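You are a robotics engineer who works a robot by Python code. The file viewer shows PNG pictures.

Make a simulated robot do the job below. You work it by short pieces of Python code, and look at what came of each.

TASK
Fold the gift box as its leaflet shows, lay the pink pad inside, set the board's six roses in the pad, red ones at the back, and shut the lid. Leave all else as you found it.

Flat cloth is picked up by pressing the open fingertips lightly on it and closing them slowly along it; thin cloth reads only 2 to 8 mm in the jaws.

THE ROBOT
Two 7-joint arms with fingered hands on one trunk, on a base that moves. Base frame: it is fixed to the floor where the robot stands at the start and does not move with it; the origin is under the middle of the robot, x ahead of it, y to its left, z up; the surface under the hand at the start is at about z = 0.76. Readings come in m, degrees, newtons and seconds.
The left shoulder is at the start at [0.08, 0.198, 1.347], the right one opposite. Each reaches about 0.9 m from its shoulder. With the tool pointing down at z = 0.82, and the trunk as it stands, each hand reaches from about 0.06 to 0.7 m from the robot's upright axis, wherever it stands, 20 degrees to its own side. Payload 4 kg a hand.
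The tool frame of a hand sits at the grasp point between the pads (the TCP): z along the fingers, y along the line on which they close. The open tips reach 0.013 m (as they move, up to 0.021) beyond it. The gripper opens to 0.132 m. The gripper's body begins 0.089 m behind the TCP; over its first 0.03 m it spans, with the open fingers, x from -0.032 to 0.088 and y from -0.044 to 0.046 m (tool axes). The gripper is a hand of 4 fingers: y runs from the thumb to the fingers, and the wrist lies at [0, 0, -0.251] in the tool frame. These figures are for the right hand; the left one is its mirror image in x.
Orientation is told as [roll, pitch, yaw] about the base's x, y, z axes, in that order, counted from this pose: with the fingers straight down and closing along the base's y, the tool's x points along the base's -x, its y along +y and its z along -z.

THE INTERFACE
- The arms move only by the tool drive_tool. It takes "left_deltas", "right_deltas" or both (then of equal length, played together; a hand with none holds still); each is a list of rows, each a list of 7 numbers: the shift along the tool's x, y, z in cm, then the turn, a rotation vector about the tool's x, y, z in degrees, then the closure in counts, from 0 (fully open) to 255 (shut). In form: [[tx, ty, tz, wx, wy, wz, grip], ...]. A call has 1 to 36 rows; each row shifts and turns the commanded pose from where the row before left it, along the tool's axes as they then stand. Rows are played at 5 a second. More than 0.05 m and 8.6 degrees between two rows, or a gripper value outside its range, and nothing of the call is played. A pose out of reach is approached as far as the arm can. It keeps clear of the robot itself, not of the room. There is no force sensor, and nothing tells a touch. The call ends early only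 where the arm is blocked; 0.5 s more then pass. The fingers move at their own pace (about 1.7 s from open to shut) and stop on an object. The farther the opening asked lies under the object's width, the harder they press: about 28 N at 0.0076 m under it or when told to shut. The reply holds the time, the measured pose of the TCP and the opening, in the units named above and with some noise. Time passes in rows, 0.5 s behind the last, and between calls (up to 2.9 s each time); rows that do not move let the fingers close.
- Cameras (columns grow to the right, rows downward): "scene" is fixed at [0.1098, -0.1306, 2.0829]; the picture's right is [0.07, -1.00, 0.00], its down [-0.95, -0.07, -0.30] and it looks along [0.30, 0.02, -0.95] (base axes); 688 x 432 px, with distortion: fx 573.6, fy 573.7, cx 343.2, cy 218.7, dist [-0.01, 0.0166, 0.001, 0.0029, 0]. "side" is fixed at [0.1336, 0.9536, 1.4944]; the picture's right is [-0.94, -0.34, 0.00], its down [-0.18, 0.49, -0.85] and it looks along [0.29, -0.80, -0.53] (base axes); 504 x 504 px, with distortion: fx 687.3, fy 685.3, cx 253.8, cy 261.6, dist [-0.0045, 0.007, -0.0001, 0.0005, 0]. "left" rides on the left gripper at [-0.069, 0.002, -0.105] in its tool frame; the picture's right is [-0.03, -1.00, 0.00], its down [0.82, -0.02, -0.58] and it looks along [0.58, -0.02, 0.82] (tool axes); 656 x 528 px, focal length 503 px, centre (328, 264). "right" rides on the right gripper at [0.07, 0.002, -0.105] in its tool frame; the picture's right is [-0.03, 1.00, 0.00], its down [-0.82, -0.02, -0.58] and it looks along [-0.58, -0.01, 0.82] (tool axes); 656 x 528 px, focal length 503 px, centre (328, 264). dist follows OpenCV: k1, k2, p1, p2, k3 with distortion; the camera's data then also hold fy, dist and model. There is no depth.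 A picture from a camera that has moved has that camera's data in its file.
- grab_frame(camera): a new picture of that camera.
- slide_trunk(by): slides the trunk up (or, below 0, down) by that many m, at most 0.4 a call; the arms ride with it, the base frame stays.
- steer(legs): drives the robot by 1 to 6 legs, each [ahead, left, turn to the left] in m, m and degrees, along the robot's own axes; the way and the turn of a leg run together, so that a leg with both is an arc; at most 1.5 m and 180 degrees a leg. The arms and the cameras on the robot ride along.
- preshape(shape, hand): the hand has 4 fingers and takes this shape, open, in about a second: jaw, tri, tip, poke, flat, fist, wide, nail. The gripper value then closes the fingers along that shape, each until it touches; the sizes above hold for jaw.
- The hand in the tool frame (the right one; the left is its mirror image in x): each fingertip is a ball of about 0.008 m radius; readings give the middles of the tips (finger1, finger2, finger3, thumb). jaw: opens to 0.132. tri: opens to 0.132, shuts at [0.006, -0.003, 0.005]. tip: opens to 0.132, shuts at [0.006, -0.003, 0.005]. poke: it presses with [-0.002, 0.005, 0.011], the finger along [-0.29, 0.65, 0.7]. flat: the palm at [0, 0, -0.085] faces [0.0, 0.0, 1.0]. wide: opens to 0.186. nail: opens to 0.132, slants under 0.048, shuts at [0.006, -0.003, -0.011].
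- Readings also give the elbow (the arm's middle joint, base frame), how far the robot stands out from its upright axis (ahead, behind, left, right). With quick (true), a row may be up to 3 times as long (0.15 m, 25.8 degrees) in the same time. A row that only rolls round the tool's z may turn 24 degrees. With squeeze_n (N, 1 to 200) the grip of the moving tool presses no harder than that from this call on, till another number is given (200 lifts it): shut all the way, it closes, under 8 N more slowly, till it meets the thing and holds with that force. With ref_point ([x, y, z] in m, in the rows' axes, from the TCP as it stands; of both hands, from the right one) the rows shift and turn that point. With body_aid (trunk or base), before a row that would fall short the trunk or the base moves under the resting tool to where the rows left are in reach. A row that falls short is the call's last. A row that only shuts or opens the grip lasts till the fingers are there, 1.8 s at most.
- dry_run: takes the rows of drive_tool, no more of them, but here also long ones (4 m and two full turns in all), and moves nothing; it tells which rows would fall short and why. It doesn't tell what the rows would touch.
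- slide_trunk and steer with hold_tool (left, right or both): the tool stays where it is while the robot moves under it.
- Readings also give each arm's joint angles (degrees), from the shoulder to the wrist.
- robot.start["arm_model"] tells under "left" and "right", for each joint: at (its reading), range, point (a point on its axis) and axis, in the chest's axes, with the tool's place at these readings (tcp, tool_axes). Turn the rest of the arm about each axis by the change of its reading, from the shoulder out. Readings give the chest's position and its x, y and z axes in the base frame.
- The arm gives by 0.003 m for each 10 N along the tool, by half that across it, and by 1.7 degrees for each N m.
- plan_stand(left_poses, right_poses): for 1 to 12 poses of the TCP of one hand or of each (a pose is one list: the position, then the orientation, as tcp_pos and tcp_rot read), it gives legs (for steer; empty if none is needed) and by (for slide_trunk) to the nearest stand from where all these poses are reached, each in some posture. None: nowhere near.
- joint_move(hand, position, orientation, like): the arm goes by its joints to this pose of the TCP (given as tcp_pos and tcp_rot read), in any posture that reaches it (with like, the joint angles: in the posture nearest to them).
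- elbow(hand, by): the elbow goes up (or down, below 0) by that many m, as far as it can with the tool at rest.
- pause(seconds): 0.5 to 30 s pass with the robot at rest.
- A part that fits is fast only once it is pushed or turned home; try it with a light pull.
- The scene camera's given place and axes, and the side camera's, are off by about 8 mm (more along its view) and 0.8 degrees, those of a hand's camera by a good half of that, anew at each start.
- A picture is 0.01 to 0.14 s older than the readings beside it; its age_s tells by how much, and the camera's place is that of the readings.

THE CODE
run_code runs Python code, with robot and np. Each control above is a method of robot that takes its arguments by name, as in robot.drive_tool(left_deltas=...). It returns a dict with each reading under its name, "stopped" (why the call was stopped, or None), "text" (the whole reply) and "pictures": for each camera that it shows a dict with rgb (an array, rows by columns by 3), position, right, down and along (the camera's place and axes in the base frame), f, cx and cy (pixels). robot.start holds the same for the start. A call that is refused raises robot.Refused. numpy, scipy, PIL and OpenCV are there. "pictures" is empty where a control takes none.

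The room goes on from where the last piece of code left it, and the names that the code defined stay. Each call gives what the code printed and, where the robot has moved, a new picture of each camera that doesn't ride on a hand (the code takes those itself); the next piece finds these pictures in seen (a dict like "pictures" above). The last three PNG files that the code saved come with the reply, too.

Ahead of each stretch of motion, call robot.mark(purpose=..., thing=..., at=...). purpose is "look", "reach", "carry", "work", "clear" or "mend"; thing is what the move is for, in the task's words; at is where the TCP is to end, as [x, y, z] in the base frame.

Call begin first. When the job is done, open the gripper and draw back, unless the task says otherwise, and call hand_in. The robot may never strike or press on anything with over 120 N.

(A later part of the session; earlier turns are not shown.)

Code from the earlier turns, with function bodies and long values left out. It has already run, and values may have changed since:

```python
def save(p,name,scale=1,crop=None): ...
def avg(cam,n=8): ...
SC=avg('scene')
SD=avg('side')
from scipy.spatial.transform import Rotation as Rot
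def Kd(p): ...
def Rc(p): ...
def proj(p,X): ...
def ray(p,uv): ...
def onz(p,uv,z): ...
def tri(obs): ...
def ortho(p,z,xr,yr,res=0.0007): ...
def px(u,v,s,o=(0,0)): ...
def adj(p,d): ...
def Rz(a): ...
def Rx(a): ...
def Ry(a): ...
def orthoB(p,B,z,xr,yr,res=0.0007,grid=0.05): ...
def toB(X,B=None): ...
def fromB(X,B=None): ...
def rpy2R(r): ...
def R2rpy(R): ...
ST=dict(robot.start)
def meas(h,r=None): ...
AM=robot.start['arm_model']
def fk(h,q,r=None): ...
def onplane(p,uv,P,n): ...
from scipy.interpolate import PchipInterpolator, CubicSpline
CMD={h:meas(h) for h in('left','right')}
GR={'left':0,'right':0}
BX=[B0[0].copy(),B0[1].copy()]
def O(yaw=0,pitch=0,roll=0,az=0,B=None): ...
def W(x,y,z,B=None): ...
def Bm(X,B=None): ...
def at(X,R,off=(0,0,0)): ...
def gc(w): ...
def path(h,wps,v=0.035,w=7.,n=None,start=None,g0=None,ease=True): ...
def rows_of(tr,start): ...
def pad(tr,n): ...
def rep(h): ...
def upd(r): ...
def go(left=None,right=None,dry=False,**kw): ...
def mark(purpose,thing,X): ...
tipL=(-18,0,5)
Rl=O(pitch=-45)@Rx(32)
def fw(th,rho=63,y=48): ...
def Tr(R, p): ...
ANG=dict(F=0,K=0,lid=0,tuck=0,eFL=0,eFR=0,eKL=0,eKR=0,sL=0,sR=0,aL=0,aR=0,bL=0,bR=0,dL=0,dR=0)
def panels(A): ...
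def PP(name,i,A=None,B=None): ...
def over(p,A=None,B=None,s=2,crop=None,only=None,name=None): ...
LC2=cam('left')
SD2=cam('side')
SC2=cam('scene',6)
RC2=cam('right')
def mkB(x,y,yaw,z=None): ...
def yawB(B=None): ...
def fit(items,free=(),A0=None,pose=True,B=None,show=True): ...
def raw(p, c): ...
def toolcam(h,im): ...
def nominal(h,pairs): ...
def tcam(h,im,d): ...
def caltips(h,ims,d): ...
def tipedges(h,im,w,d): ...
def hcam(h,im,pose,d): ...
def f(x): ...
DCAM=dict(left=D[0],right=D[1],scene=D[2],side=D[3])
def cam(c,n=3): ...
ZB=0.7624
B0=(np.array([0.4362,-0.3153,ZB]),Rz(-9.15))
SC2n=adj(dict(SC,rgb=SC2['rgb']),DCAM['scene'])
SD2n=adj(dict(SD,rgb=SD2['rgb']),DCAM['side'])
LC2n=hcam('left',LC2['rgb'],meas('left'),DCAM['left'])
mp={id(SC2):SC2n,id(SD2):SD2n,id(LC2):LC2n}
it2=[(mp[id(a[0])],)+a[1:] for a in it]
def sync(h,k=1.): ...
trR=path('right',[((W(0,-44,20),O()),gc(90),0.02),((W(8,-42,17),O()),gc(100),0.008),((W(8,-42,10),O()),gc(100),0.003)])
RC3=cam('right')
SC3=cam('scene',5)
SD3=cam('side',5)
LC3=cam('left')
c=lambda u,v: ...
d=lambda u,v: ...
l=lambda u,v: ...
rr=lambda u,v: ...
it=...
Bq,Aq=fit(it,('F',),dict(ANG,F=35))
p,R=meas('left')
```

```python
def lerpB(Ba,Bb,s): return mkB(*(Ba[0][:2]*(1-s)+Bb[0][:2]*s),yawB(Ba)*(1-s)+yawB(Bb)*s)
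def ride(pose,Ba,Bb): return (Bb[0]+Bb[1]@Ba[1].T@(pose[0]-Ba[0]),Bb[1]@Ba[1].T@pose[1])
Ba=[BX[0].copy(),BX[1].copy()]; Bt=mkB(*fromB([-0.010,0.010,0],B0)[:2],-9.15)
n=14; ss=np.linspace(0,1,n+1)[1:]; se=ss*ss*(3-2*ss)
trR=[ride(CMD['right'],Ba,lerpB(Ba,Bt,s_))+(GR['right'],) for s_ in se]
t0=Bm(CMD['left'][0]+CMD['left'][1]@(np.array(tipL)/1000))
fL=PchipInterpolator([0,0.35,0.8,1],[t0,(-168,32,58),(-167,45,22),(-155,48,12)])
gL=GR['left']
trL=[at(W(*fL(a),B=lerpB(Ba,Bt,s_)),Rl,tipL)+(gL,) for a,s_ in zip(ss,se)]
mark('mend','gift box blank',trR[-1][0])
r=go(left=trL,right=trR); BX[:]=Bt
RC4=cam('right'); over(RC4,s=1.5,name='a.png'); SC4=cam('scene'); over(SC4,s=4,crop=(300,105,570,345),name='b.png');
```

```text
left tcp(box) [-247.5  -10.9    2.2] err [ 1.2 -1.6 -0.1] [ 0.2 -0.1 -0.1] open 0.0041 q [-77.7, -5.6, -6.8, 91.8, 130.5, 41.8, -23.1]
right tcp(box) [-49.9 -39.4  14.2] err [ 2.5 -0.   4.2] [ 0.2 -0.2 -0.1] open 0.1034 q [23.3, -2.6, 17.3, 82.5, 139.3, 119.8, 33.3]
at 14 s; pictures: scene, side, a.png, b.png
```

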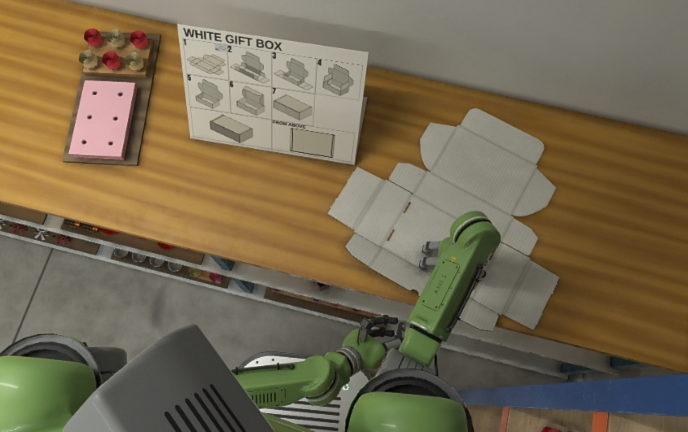

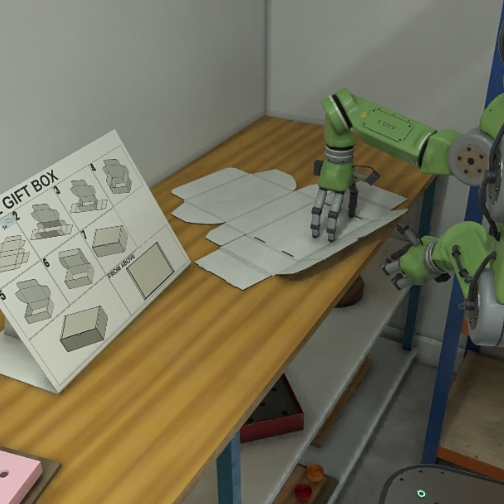

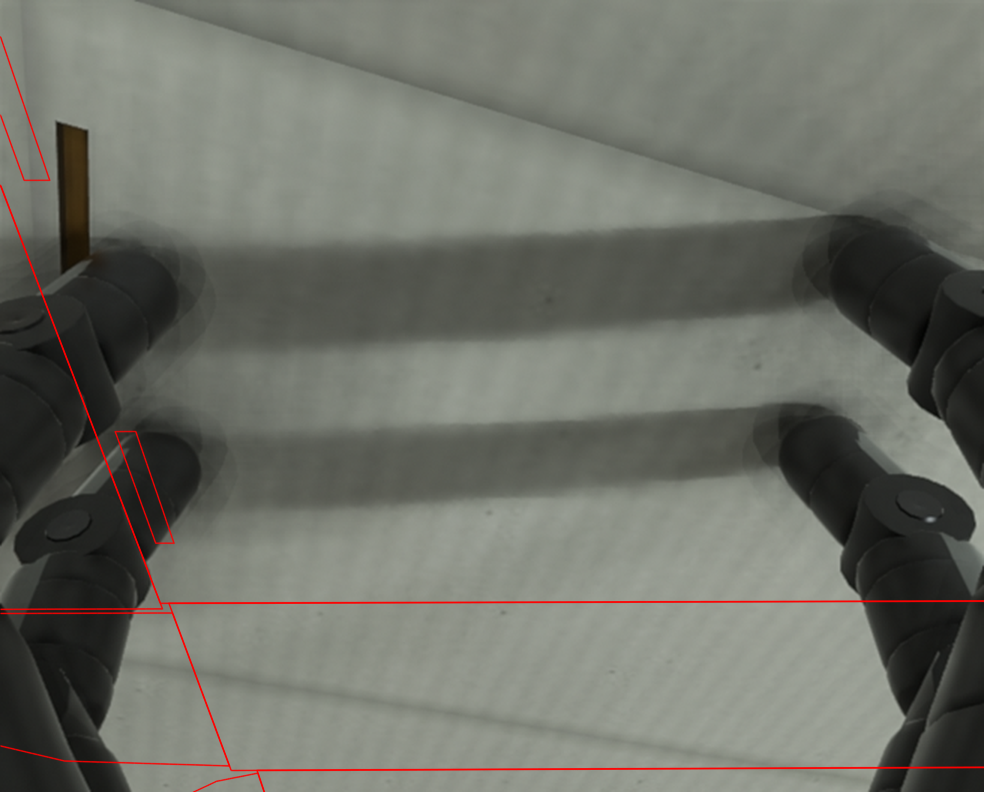

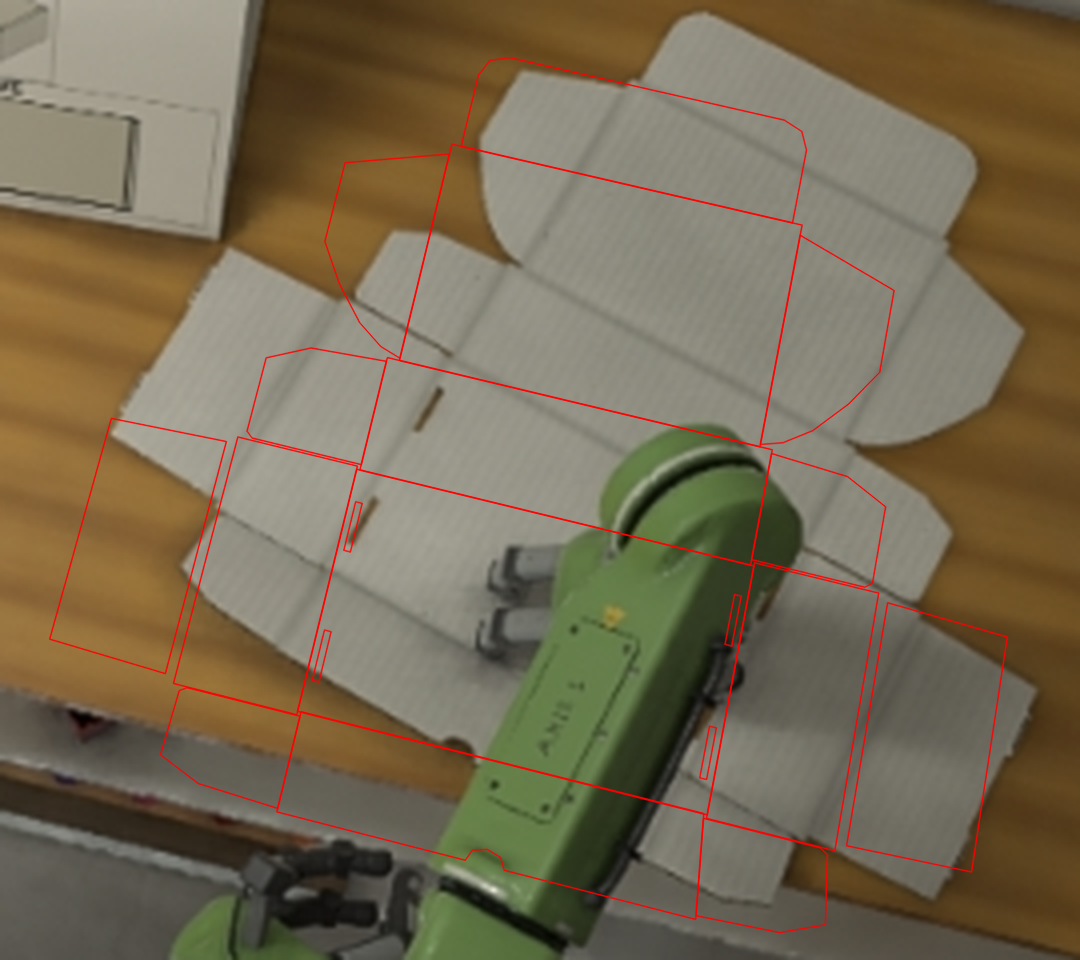

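```python
c=lambda u,v:(SC4,px(u,v,4,(300,105))); rr=lambda u,v:(RC4,px(u,v,1.5))
it=[c(229,248)+('bL',2),c(111,433)+('bL',3),c(1037,688)+('bR',2),c(934,898)+('bR',3),c(521,70)+('dL',5),c(1024,331)+('dR',5),c(429,409)+('slotL1',None),c(363,521)+('slotL-1',None),
    c(181,566)+('eFL',3),c(770,903)+('eFR',3),rr(57,122)+('slotR-1',2),rr(88,130)+('slotR-1',1),rr(500,122)+('floor',(0,3)),rr(700,744)+('floor',(1,2))]
Bq,Aq=fit(it,('F',),B=mkB(0.48,-0.33,-27)); BX[:]=Bq; ANG.update(Aq)
Rl=O(pitch=-45)@Rx(22); tipL2=(18,0,5); g=GR['left']
def fw(th,rho=60,y=70): return at(W(-76-rho*np.cos(np.radians(th)),y,rho*np.sin(np.radians(th))),Rl,tipL2)
p,R=meas('right'); pb=Bm(p); print(pb,[Bm(p+R@t) for t in ST['right_fingertips']])
sync('left')
zR=Bm(CMD['right'][0])[2]; print(zR)
trR=path('right',[((W(pb[0]+2,pb[1],20),CMD['right'][1]),gc(100),0.006),((W(12,-42,20),O()),gc(100),0.02),((W(14,-42,10.5),O()),gc(100),0.004)])
trL=path('left',[(at(W(-190,66,52),Rl,tipL2),g,0.025),(at(W(-172,70,40),Rl,tipL2),g,0.015)])
trL2=path('left',[(at(W(-148,70,15),Rl,tipL2),g)]+[(fw(t),g) for t in np.linspace(20,114,13)],v=0.013,start=trL[-1][:2])
print(Bm(CMD['left'][0]+CMD['left'][1]@(np.array(tipL2)/1000)))
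go(left=pad(trL,len(trR))+trL2,right=trR,dry=True);
```

```text
pose [ 0.478  -0.3241  0.7624] -25.4 in B0 [42.7 -2.1  0. ] {'F': np.float64(26.1)} res [0.3 0.3 0.2 0.3 0.4 0.2 0.1 0.2 0.2 0.3 1.  1.3 4.7 3.2]
[-34.9 -42.5  14.2] [array([-71. ,  10.6,   9. ]), array([-36.3,  20.9,   9.8]), array([  1.1, -95.9,   8.8]), array([ -34.2, -103.1,    9.6])]
10.0
[-239.5   -9.3  -13.5]
dry 24 left hand would fall short: row 7, 13, 15, 20, 23 (row 7: joint 3, 5 at its end (1 is at the shoulder); short by 0.013 m and 1.0 degrees; another posture of the arm reaches the last pose; with body_aid the robot looks for a place from which the rows are in reach)
left fingertips at the last pose, as now bent (base frame): [[0.49, -0.241, 0.841], [0.467, -0.231, 0.815], [0.455, -0.244, 0.82], [0.477, -0.256, 0.846]]
right fingertips at the last pose, as now bent (base frame): [[0.481, -0.303, 0.766], [0.512, -0.32, 0.766], [0.46, -0.43, 0.766], [0.429, -0.411, 0.766]]
at 14 s; pictures: scene, side
```

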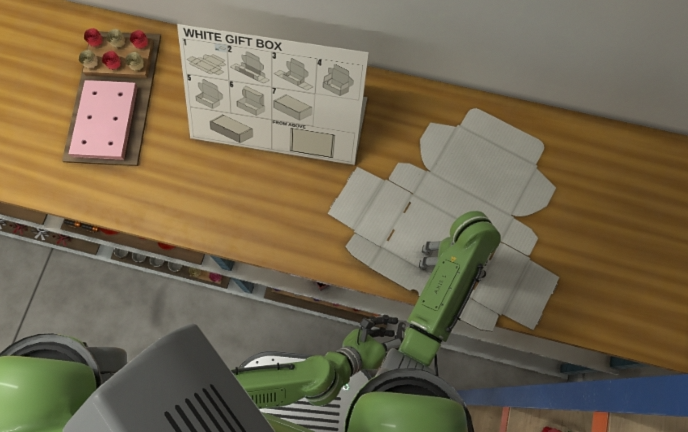

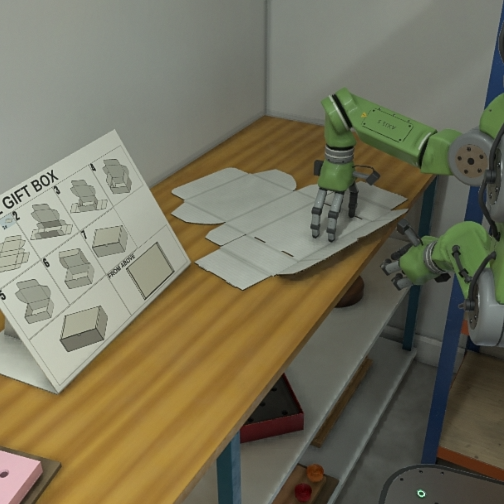

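```python
def rodr(a,t):
    K=np.array([[0,-a[2],a[1]],[a[2],0,-a[0]],[-a[1],a[0],0]]); return np.eye(3)+np.sin(t)*K+(1-np.cos(t))*K@K
AMx={h:dict(a=[np.array(x)/np.linalg.norm(x) for x in AM[h]['axis']],p=np.array(AM[h]['point']),q0=np.array(AM[h]['at']),lim=np.array(AM[h]['range']),tcp=np.array(AM[h]['tcp']),T=Rot.from_matrix(np.array(AM[h]['tool_axes']).T).as_matrix()) for h in('left','right')}
def chest(r=None):
    r=r or ST; return np.array(r['chest position']),Rot.from_matrix(np.array(r['chest axes']).T).as_matrix()
def fk(h,q,ch=None):
    m=AMx[h]; c,C=ch or chest(); R=C.copy(); t=c.copy(); pts=[]; axs=[]
    for i in range(7):
        a=m['a'][i]; p=m['p'][i]; pts.append(R@p+t); axs.append(R@a)
        Ri=rodr(a,np.radians(q[i]-m['q0'][i])); t=R@(p-Ri@p)+t; R=R@Ri
    return R@m['tcp']+t,R@m['T'],np.array(pts),np.array(axs)
def ik(h,pose,q,ch=None,it=40):
    lim=AMx[h]['lim']; q=np.array(q,float); ch=ch or chest()
    for k in range(it):
        p,R,pts,ax=fk(h,q,ch); e=np.r_[pose[0]-p,0.25*Rot.from_matrix(pose[1]@R.T).as_rotvec()]
        J=np.r_[np.cross(ax,p-pts).T,0.25*ax.T]
        bias=np.radians(0.3*(np.maximum(0,lim[:,0]+15-q)-np.maximum(0,q-lim[:,1]+15))) if k<it-12 else np.zeros(7)
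        if np.linalg.norm(e)<1e-4 and np.abs(bias).max()<1e-3: break
        free=np.ones(7,bool)
        for _ in range(3):
            Jf=J*free; Jp=Jf.T@np.linalg.inv(Jf@Jf.T+2e-5*np.eye(6)); dq=np.degrees(Jp@e+(np.eye(7)-Jp@Jf)@(bias*free))
            bad=((q<=lim[:,0]+1e-6)&(dq<0))|((q>=lim[:,1]-1e-6)&(dq>0))
            if not (bad&free).any(): break
            free&=~bad
        dq*=min(1,12/max(1e-9,np.abs(dq).max())); q=np.clip(q+dq,lim[:,0],lim[:,1])
    p,R,pts,ax=fk(h,q,ch); e=np.r_[pose[0]-p,0.25*Rot.from_matrix(pose[1]@R.T).as_rotvec()]
    return q,np.linalg.norm(e)*1000,pts
def follow(h,tr,q=None,ch=None,show=False):
    q=np.array(ST[h+'_joint angles'] if q is None else q,float); Q=[];E=[];PT=[]
    for t in tr:
        q,e,pts=ik(h,t[:2],q,ch); Q.append(q);E.append(e);PT.append(pts)
    Q=np.array(Q); lim=AMx[h]['lim']; mar=np.minimum(Q-lim[:,0],lim[:,1]-Q).min(0)
    if show: print(h,'maxerr',round(max(E),1),'at',int(np.argmax(E)),'margins',np.round(mar),'end',np.round(q),'maxstep',np.round(np.abs(np.diff(Q,axis=0)).max()) if len(Q)>1 else 0)
    return Q,np.array(E),np.array(PT)
for pit,lean in[(-45,22),(-45,10),(-45,0),(-40,35),(-45,45),(-35,10)]:
    Rl=O(pitch=pit)@Rx(lean)
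    trL=path('left',[(at(W(-190,66,52),Rl,tipL2),g,0.025),(at(W(-172,70,40),Rl,tipL2),g,0.015)])
    trL2=path('left',[(at(W(-148,70,15),Rl,tipL2),g)]+[(fw(t),g) for t in np.linspace(20,114,13)],v=0.013,start=trL[-1][:2])
    print(pit,lean); follow('left',trL+trL2,show=True)
```

```text
-45 22
left maxerr 27.6 at 21 margins [ 32.  54.  14.  35.   0. 106.  84.] end [-49.  13.  -6.  89. 164.  56. -88.] maxstep 15.0
-45 10
left maxerr 0.1 at 8 margins [31. 57. 21. 43. 11. 99. 93.] end [-52.  13.  -1.  82. 153.  58. -79.] maxstep 12.0
-45 0
left maxerr 0.1 at 7 margins [ 30.  59.  21.  47.  29.  86. 104.] end [-58.  16.  -1.  78. 135.  66. -68.] maxstep 11.0
-40 35
left maxerr 87.6 at 21 margins [34. 55. 11. 30.  0. 90. 76.] end [-48.  19. -15. 101. 164.  73. -95.] maxstep 25.0
-45 45
left maxerr 133.4 at 21 margins [35. 57.  0. 34.  0. 93. 77.] end [-50.  18. -20. 109. 164.  71. -95.] maxstep 22.0
-35 10
left maxerr 0.1 at 8 margins [32. 58. 21. 44.  9. 86. 85.] end [-50.  20.  -4.  81. 155.  71. -87.] maxstep 16.0
at 14 s; pictures: none, as the robot has not moved
```

```python
Rl=O(pitch=-45)@Rx(5)
trL=path('left',[(at(W(-195,62,52),Rl,tipL2),g,0.025),(at(W(-174,70,42),Rl,tipL2),g,0.015)])
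trL2=path('left',[(at(W(-148,70,15),Rl,tipL2),g)]+[(fw(t),g) for t in np.linspace(20,114,13)],v=0.013,start=trL[-1][:2])
TL=pad(trL,len(trR)-2)+trL2
r=go(left=TL,right=trR,dry=True)
if 'every row' in r['text']:
    mark('work','gift box front wall',TL[-1][0]); go(left=TL,right=trR)
    A1=dict(ANG,F=122)
    LC5=cam('left'); over(LC5,A1,s=1.5,name='a.png'); SD5=cam('side'); over(SD5,A1,s=4,crop=(170,150,430,310),name='b.png')
```

```text
dry 22 every row is in reach
left fingertips at the last pose, as now bent (base frame): [[0.489, -0.24, 0.843], [0.466, -0.229, 0.817], [0.457, -0.246, 0.818], [0.479, -0.258, 0.844]]
right fingertips at the last pose, as now bent (base frame): [[0.481, -0.303, 0.766], [0.512, -0.32, 0.766], [0.46, -0.43, 0.766], [0.429, -0.411, 0.766]]
left tcp(box) [-43.6  71.   74.8] err [-1.2  0.6  3.7] [-0.1 -0.1  0. ] open 0.0032 q [-55.2, 12.2, 1.4, 80.6, 143.4, 61.9, -72.9]
right tcp(box) [ 14.7 -40.4  14.1] err [0.7 1.6 3.6] [ 0.1 -0.4 -0.1] open 0.1006 q [23.5, 8.4, 13.3, 73.5, 141.3, 116.3, 53.1]
at 19 s; pictures: scene, side, a.png, b.png
```

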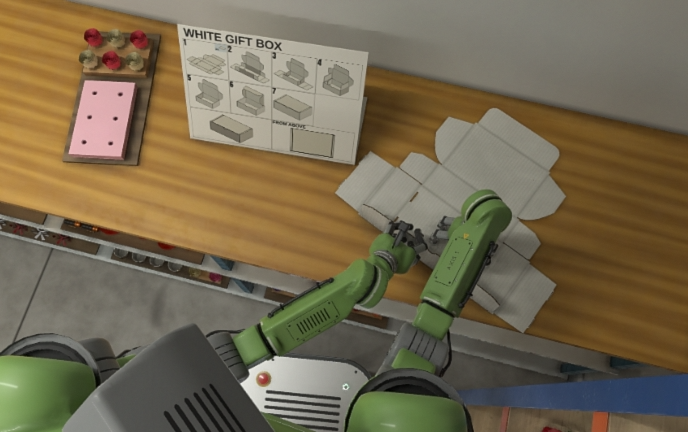

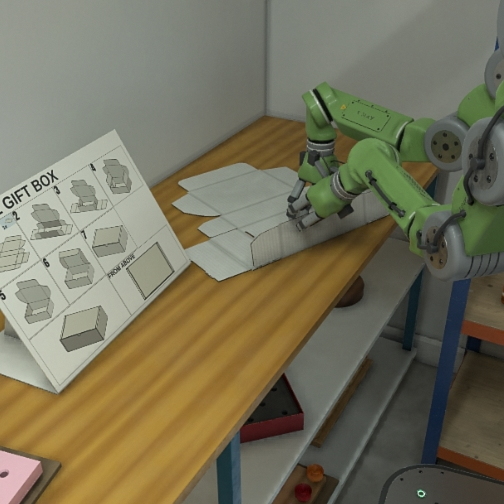

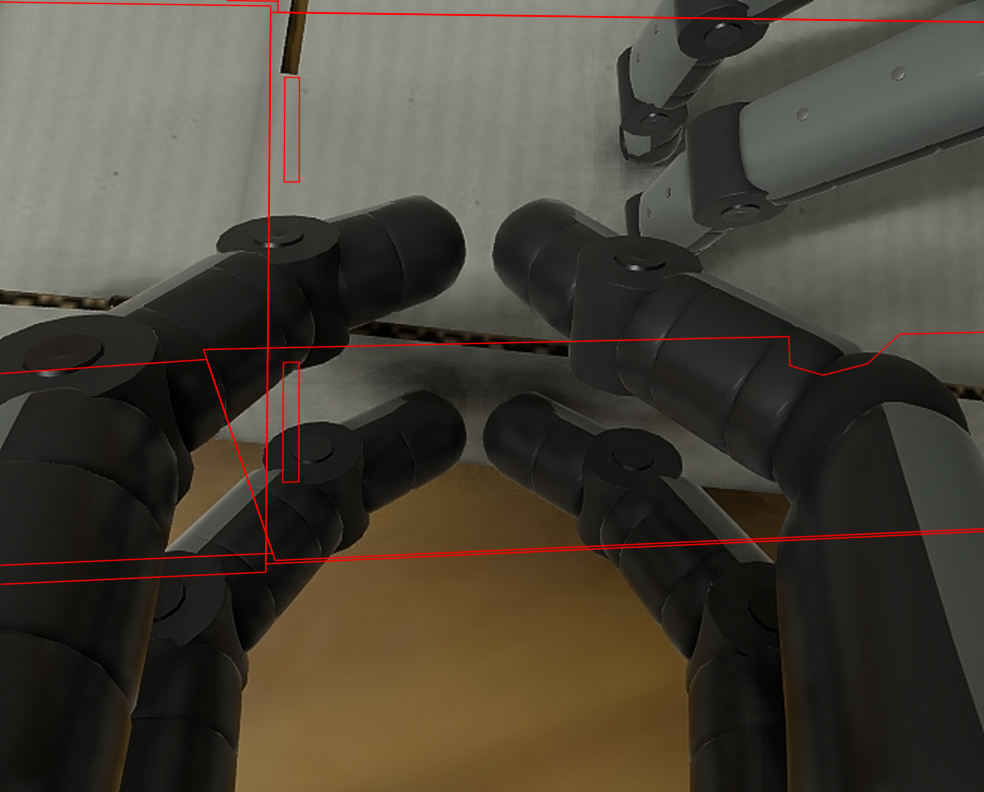

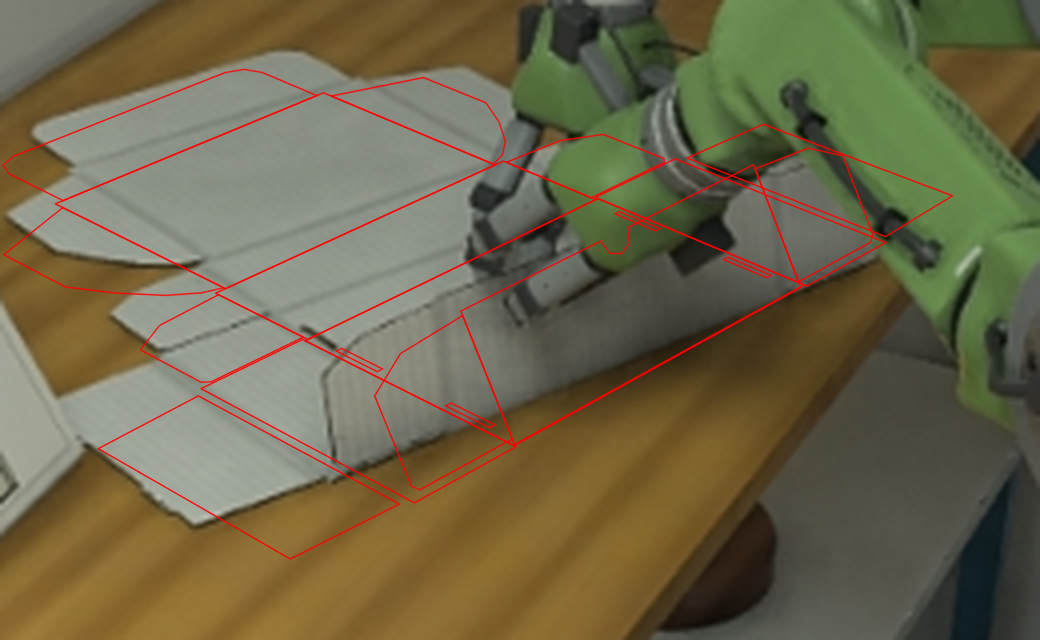

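```python
print(ST['text'])
for h in('left','right'):
    p,R,_,_=fk(h,ST[h+'_joint angles']); print(h,np.round((p-meas(h)[0])*1000,1),np.round((meas(h)[0]-CMD[h][0])*1000,1))
SC5=cam('scene',5); RC5=cam('right')
save(SC5,'a.png',4,(320,95,580,345)); save(RC5,'b.png',1.5); save(LC5,'c.png',6,(390,10,500,170))
```

```text
time: 18.9
left_tcp_pos: [0.4691, -0.2413, 0.8372]
left_tcp_rot: [-5.1, -45.1, -25.3]
left_opening: 0.0032
left_shape: jaw
left_fingertips: [[-0.0183, 0.0099, 0.0044], [0.0177, 0.0097, 0.0047], [0.0175, -0.0092, 0.0051], [-0.018, -0.0099, 0.0052]]
left_joint angles: [-55.2, 12.2, 1.4, 80.6, 143.4, 61.9, -72.9]
left_elbow: [0.1436, 0.1061, 1.0268]
right_tcp_pos: [0.4739, -0.3669, 0.7765]
right_tcp_rot: [0.1, -0.4, -25.5]
right_opening: 0.1006
right_shape: jaw
right_fingertips: [[0.0182, 0.06, 0.0052], [-0.0174, 0.0573, 0.0059], [-0.0178, -0.0594, 0.0044], [0.0181, -0.0579, 0.0044]]
right_joint angles: [23.5, 8.4, 13.3, 73.5, 141.3, 116.3, 53.1]
right_elbow: [0.1893, -0.2449, 1.04]
left joints allow a turn about the tool's z of: [100.0, -240.0]
right joints allow a turn about the tool's z of: [120.0, -230.0]
trunk travel left (down, up): [-0.757, 0.083]
robot x, y, heading: [-0.0001, -0.0014, 0.2]
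stands out: [0.531, 0.275, 0.292, 0.448]
chest position: [0.001, -0.0008, 1.346]
chest axes: [[1.0, 0.0, -0.0007], [0.0, 1.0, 0.0003], [0.0007, -0.0003, 1.0]]
left [-2.   0.1  0.3] [-0.8  1.   3.7]
right [-0.8 -1.2  2.1] [1.3 1.2 3.6]
at 19 s; pictures: a.png, b.png, c.png
```

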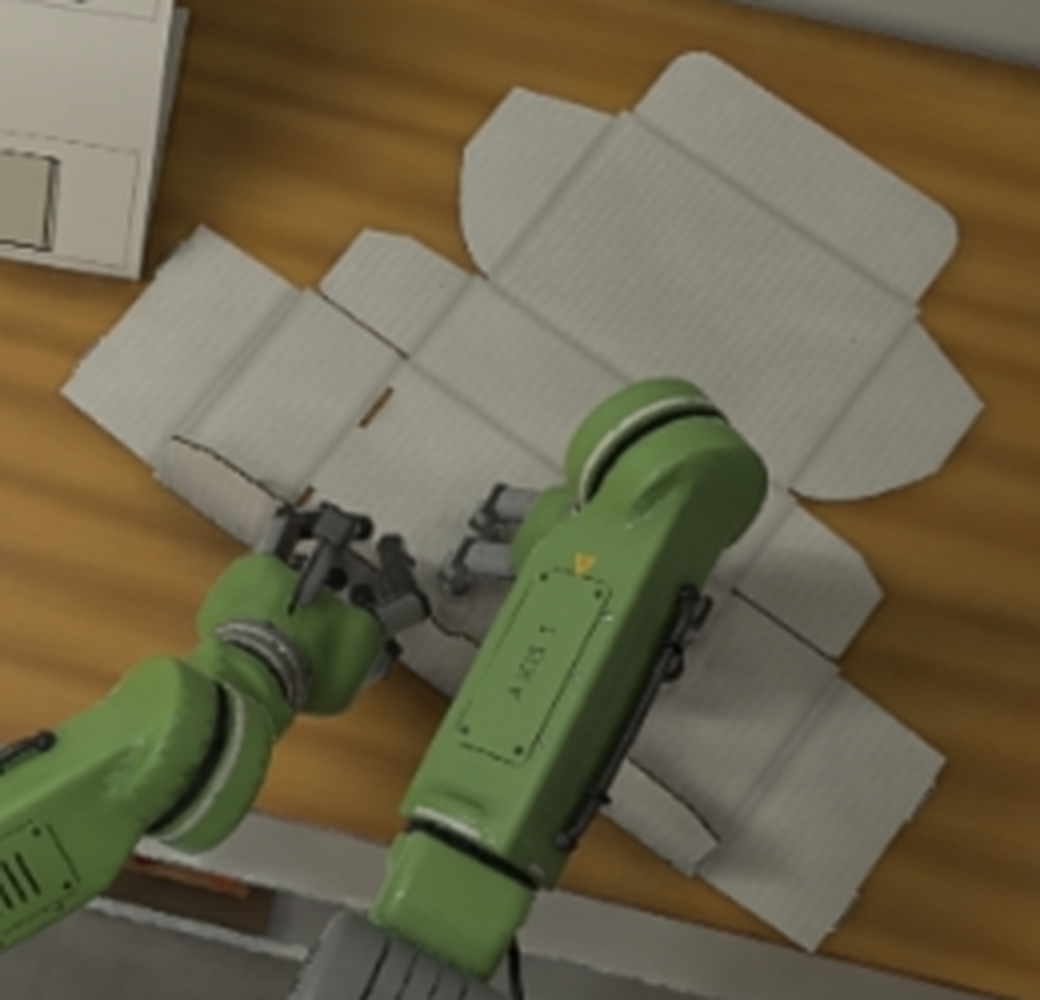

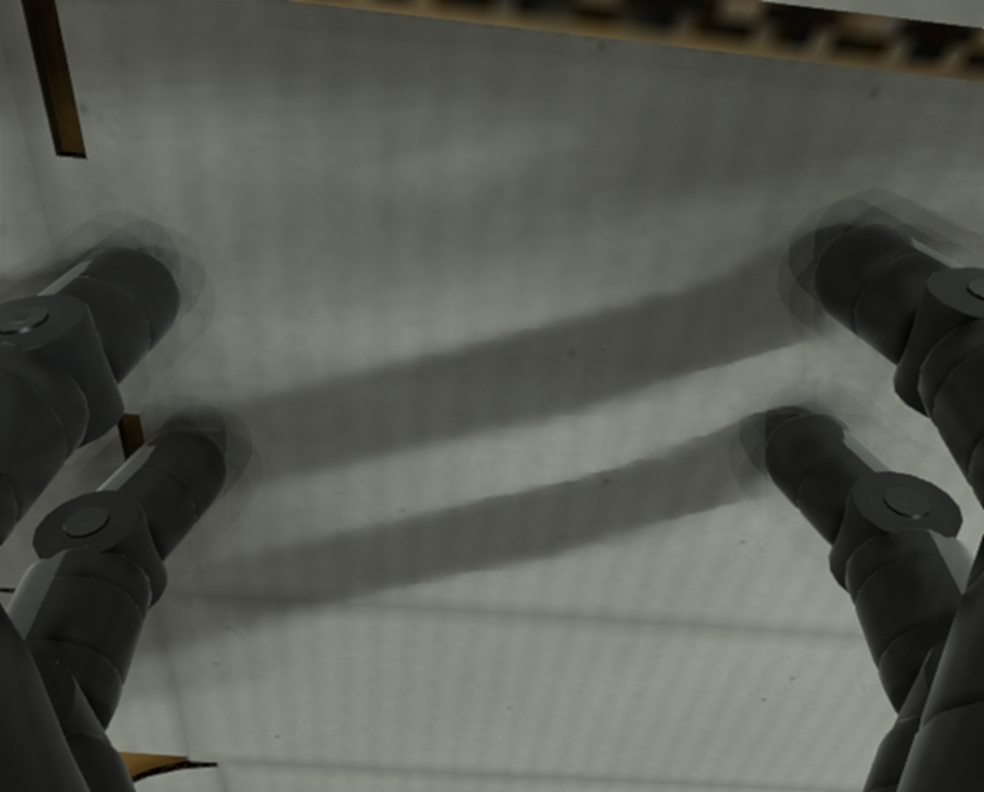

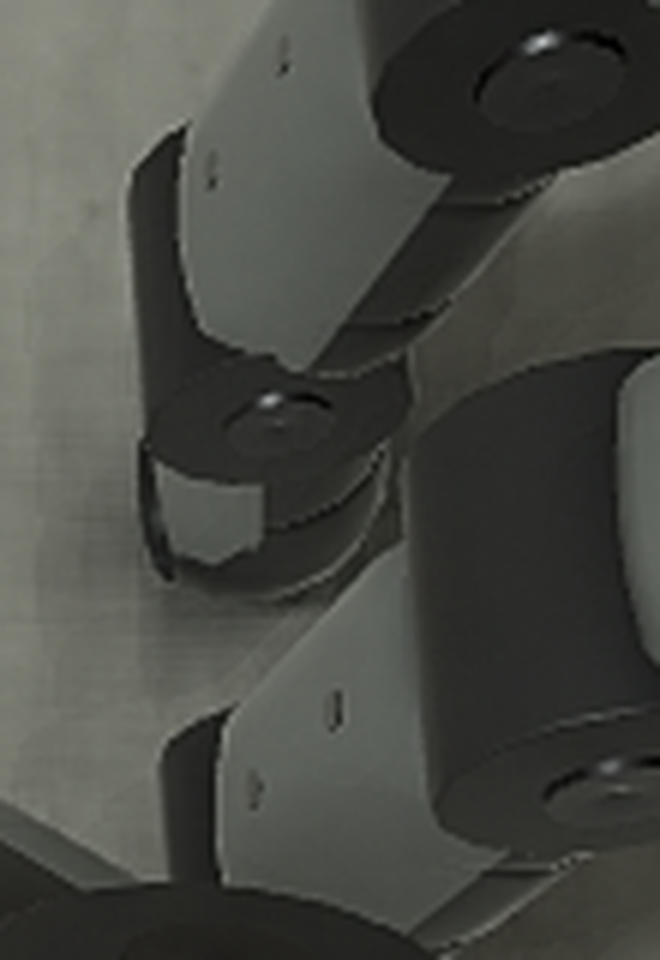

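```python
c=lambda u,v:(SC5,px(u,v,4,(320,95))); rr=lambda u,v:(RC5,px(u,v,1.5)); l=lambda u,v:(LC5,px(u,v,1.5))
it=[c(202,225)+('bL',2),c(61,391)+('bL',3),c(946,760)+('bR',2),c(815,951)+('bR',3),c(516,87)+('dL',5),c(984,405)+('dR',5),c(376,408)+('slotL1',None),
    c(174,437)+('eFL',3),c(718,841)+('eFR',3),rr(86,158)+('slotR-1',0),rr(139,414)+('slotR1',0),rr(700,625)+('floor',(1,2)),l(298,73)+('slotL1',0),l(450,330)+('F',(2,3)),rr(700,57)+('F',(7,8))]
Bq,Aq=fit(it,('F',),dict(ANG,F=108),B=mkB(0.49,-0.33,-32)); BX[:]=Bq; ANG.update(Aq)
for h in('left','right'):
    p,R=meas(h); print(h,[Bm(p+R@t) for t in ST[h+'_fingertips']])
print(panels(ANG)['F'][2])
```

```text
pose [ 0.496  -0.3258  0.7624] -33.2 in B0 [60.7 -0.9  0. ] {'F': np.float64(100.6)} res [0.4 0.4 0.8 1.5 0.3 0.8 0.5 0.9 0.4 0.8 1.3 0.1 3.7 2.  0.5]
left [array([-53.6,  67.7,  84. ]), array([-78.5,  64. ,  58.3]), array([-76.7,  45.2,  59.4]), array([-51.8,  48. ,  84.5])]
right [array([-22. ,  10.6,   8.9]), array([13.6, 12.7,  8.4]), array([  29.6, -102.9,    9.7]), array([  -6.2, -106.2,    9.5])]
[-61.55316047 118.5         71.78049895]
at 19 s; pictures: none, as the robot has not moved
```

```python
sync('left')
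Rl=CMD['left'][1]
trR=path('right',[((CMD['right'][0]-[0,0,0.0055],CMD['right'][1]),GR['right'],0.003)])
trL=[CMD['left']+(GR['left'],)]*2+path('left',[(fw(t,59,55),GR['left']) for t in (100,107,114)],v=0.007)
mark('work','gift box front wall',trL[-1][0]); go(left=trL,right=trR); print(ST['right_fingertips'])
A1=dict(ANG,F=122)
LC6=cam('left'); over(LC6,A1,s=1.5,name='a.png'); SD6=cam('side'); over(SD6,A1,s=4,crop=(170,150,430,310),name='b.png');
```

```text
left tcp(box) [-43.7  55.9  69.1] err [-0.8 -0.7 -1. ] [-0.1 -0.1 -0.1] open 0.0037 q [-53.8, 17.5, 0.0, 74.0, 144.8, 58.3, -72.3]
right tcp(box) [  3.9 -46.   14.4] err [0.4 2.1 9.4] [ 0.2 -0.6 -0.1] open 0.1015 q [23.5, 8.5, 13.1, 73.4, 141.6, 115.8, 53.4]
[[0.0183, 0.0594, 0.0046], [-0.0185, 0.0584, 0.0055], [-0.0178, -0.0594, 0.0044], [0.0181, -0.0579, 0.0044]]
at 21 s; pictures: scene, side, a.png, b.png
```

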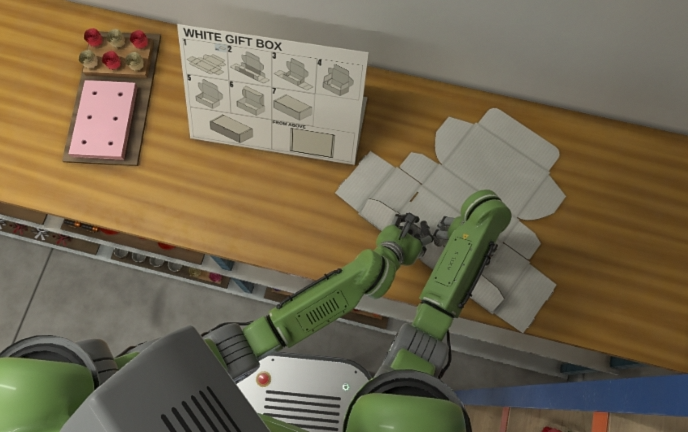

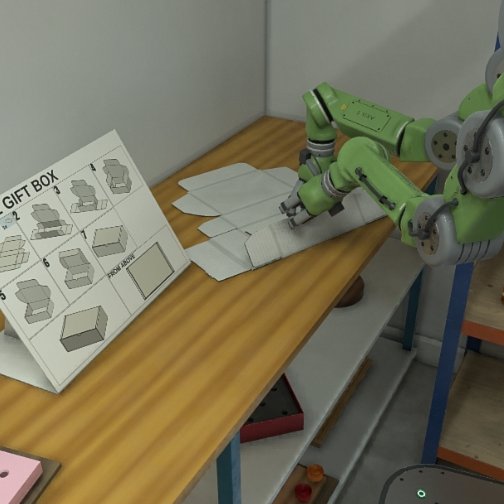

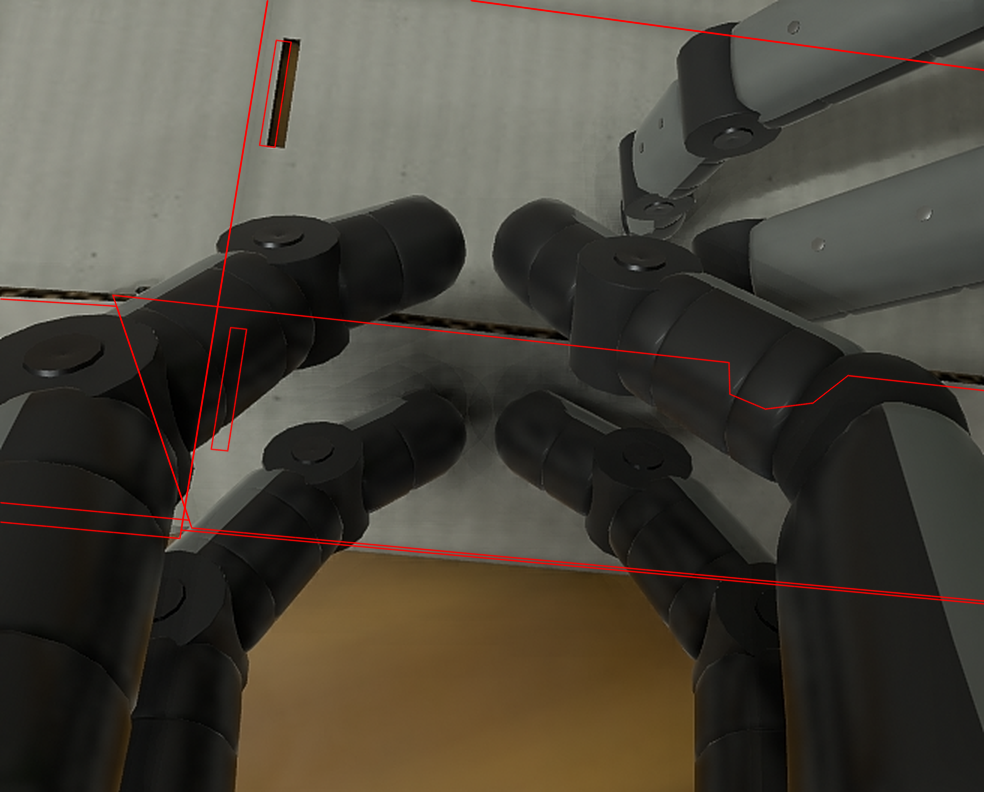

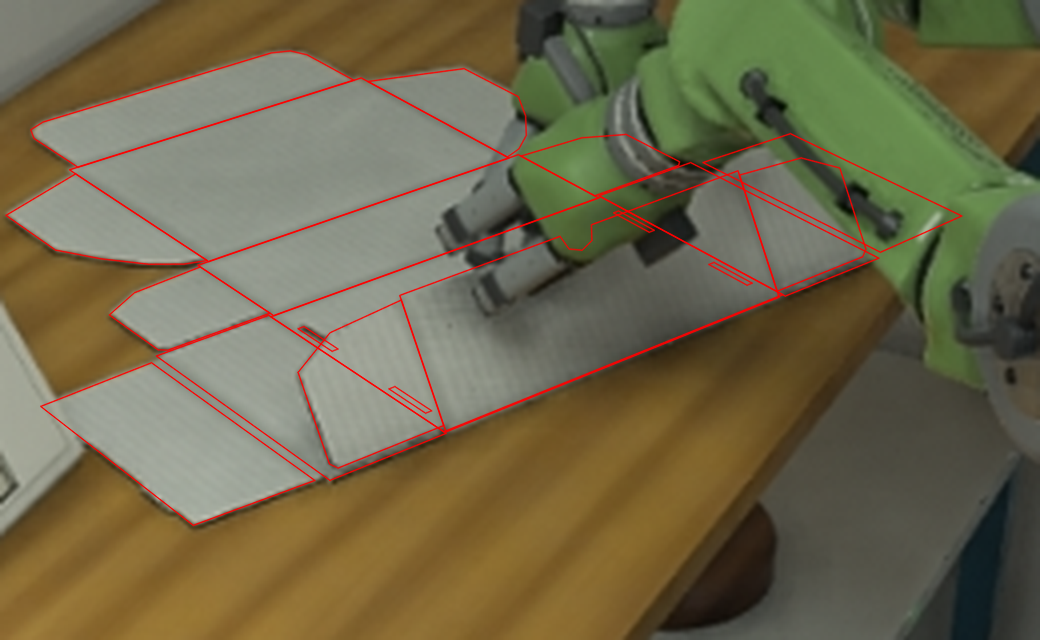

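```python
trL=path('left',[(fw(t,r_,60),GR['left']) for t,r_ in ((100,60),(85,64),(72,80),(68,110))],v=0.02)
mark('clear','gift box front wall',trL[-1][0]); go(left=trL)
A1=dict(ANG,F=90)
LC6=cam('left'); over(LC6,A1,s=1.5,name='a.png'); SD6=cam('side'); over(SD6,A1,s=4,crop=(170,150,430,310),name='b.png'); SC6=cam('scene'); over(SC6,A1,s=4,crop=(320,95,580,345),name='c.png');
```

```text
left tcp(box) [-108.5   60.7  115.4] err [-0.4 -0.9 -2.8] [-0.1 -0.1 -0.1] open 0.0038 q [-56.5, 3.1, 6.9, 93.2, 140.7, 72.8, -78.5]
at 23 s; pictures: scene, side, a.png, b.png, c.png
```

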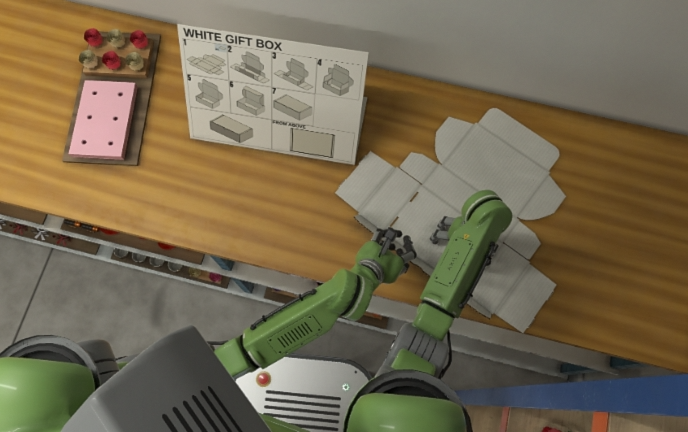

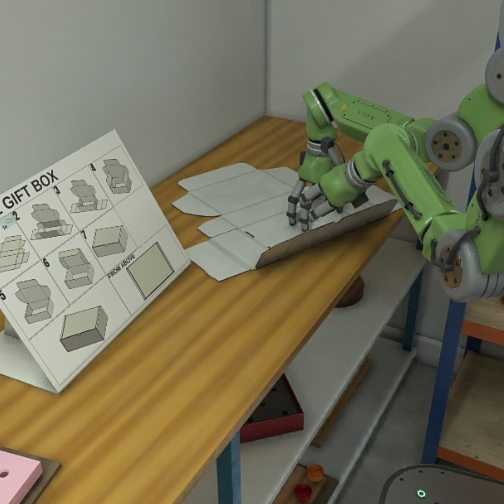

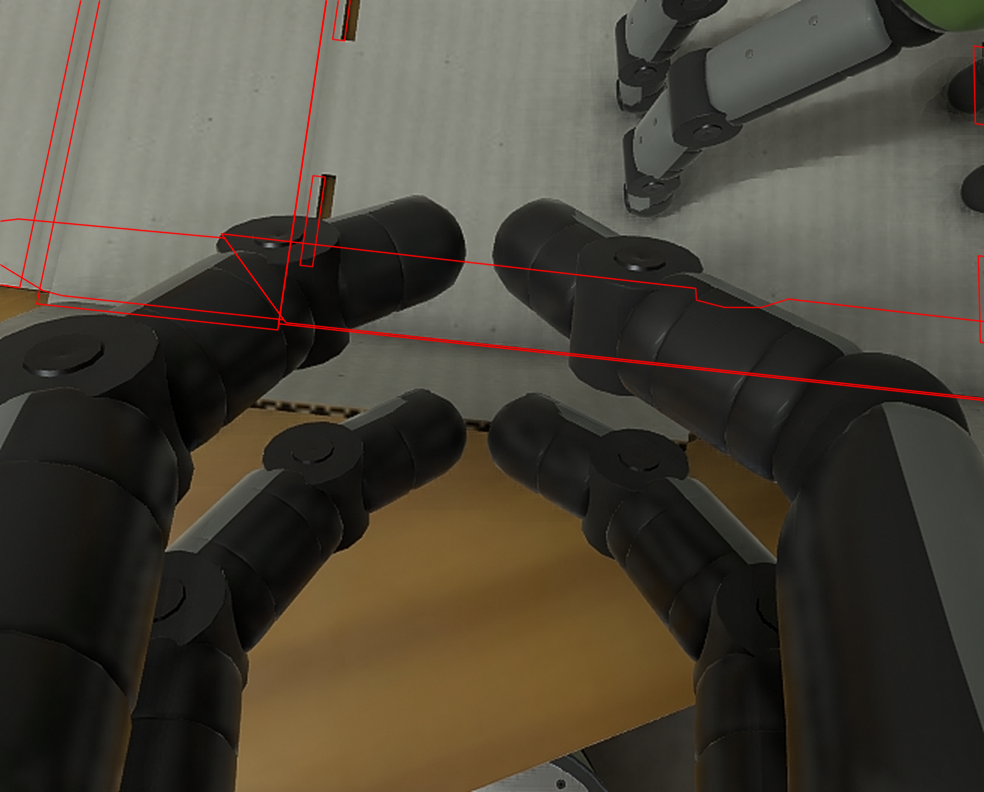

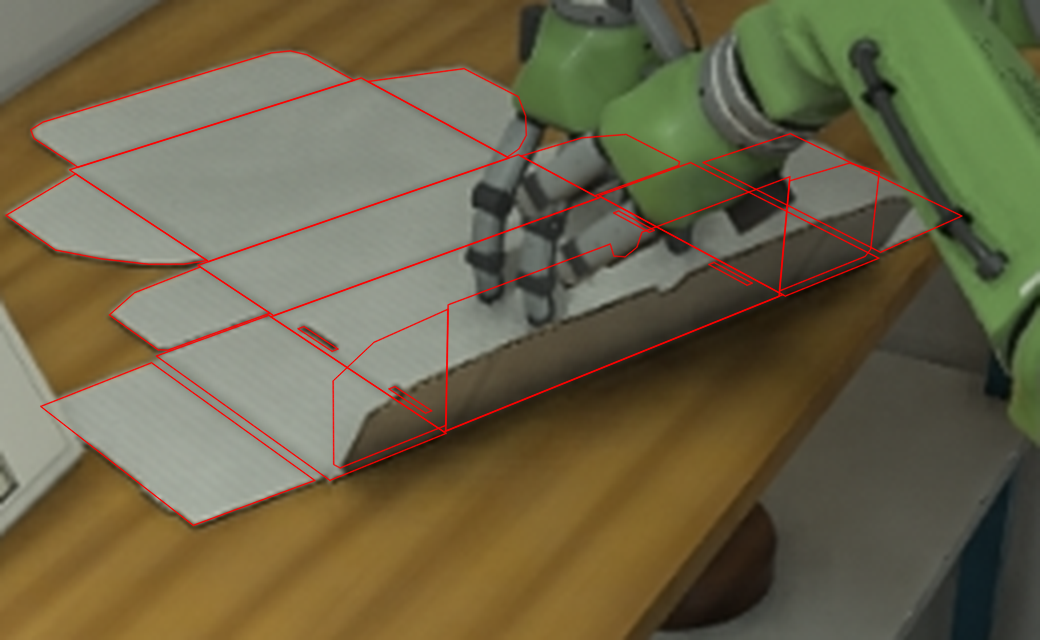

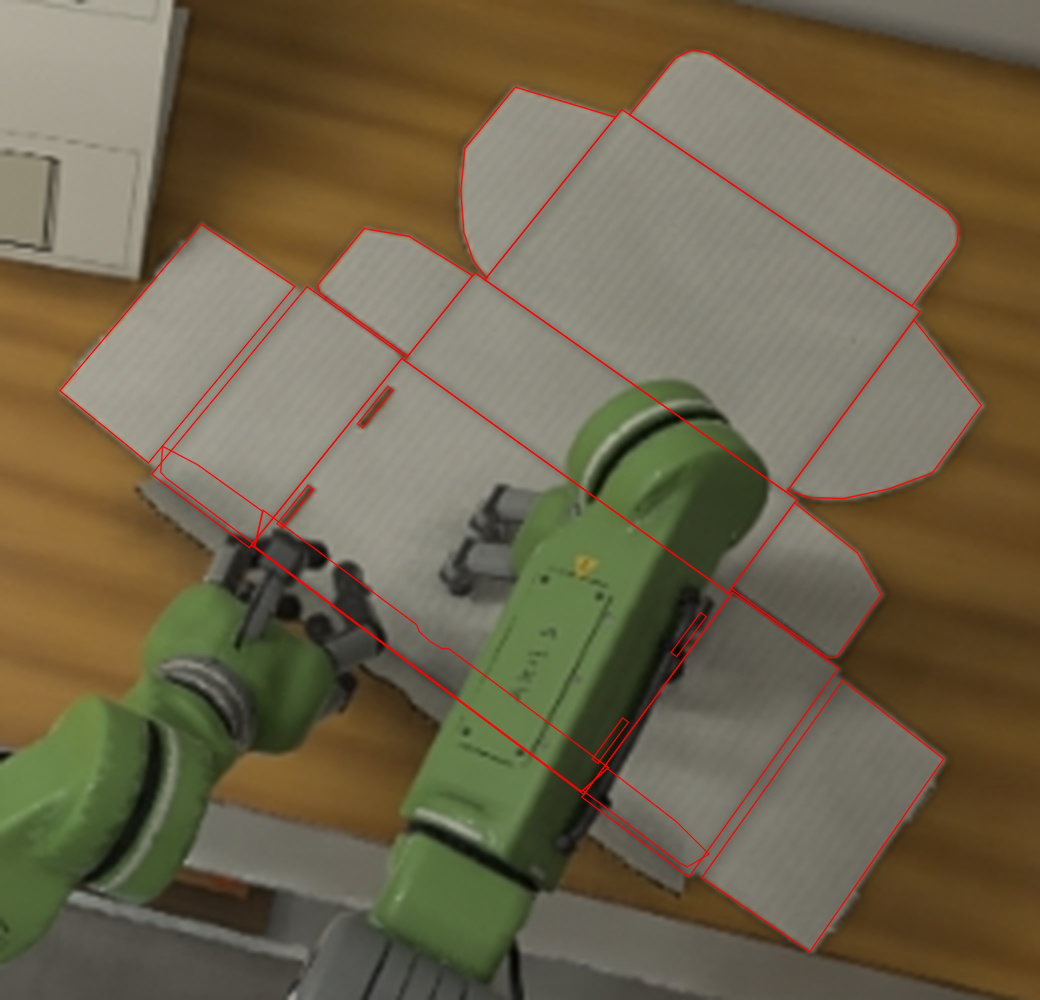

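```python
c=lambda u,v:(SC6,px(u,v,4,(320,95))); d=lambda u,v:(SD6,px(u,v,4,(170,150))); l=lambda u,v:(LC6,px(u,v,1.5))
it=[c(136,487)+('eFL',3),c(682,893)+('eFR',3),d(368,413)+('eFL',3),d(560,319)+('F',(2,3)),d(780,240)+('F',(7,8)),l(300,405)+('F',(2,3))]
Bq,Aq=fit(it,('F',),dict(ANG,F=60),pose=False); ANG.update(Aq)
```

```text
pose [ 0.496  -0.3258  0.7624] -33.2 in B0 [60.7 -0.9  0. ] {'F': np.float64(61.7)} res [1.1 0.8 0.7 0.4 1.1 0.1]
at 23 s; pictures: none, as the robot has not moved
```

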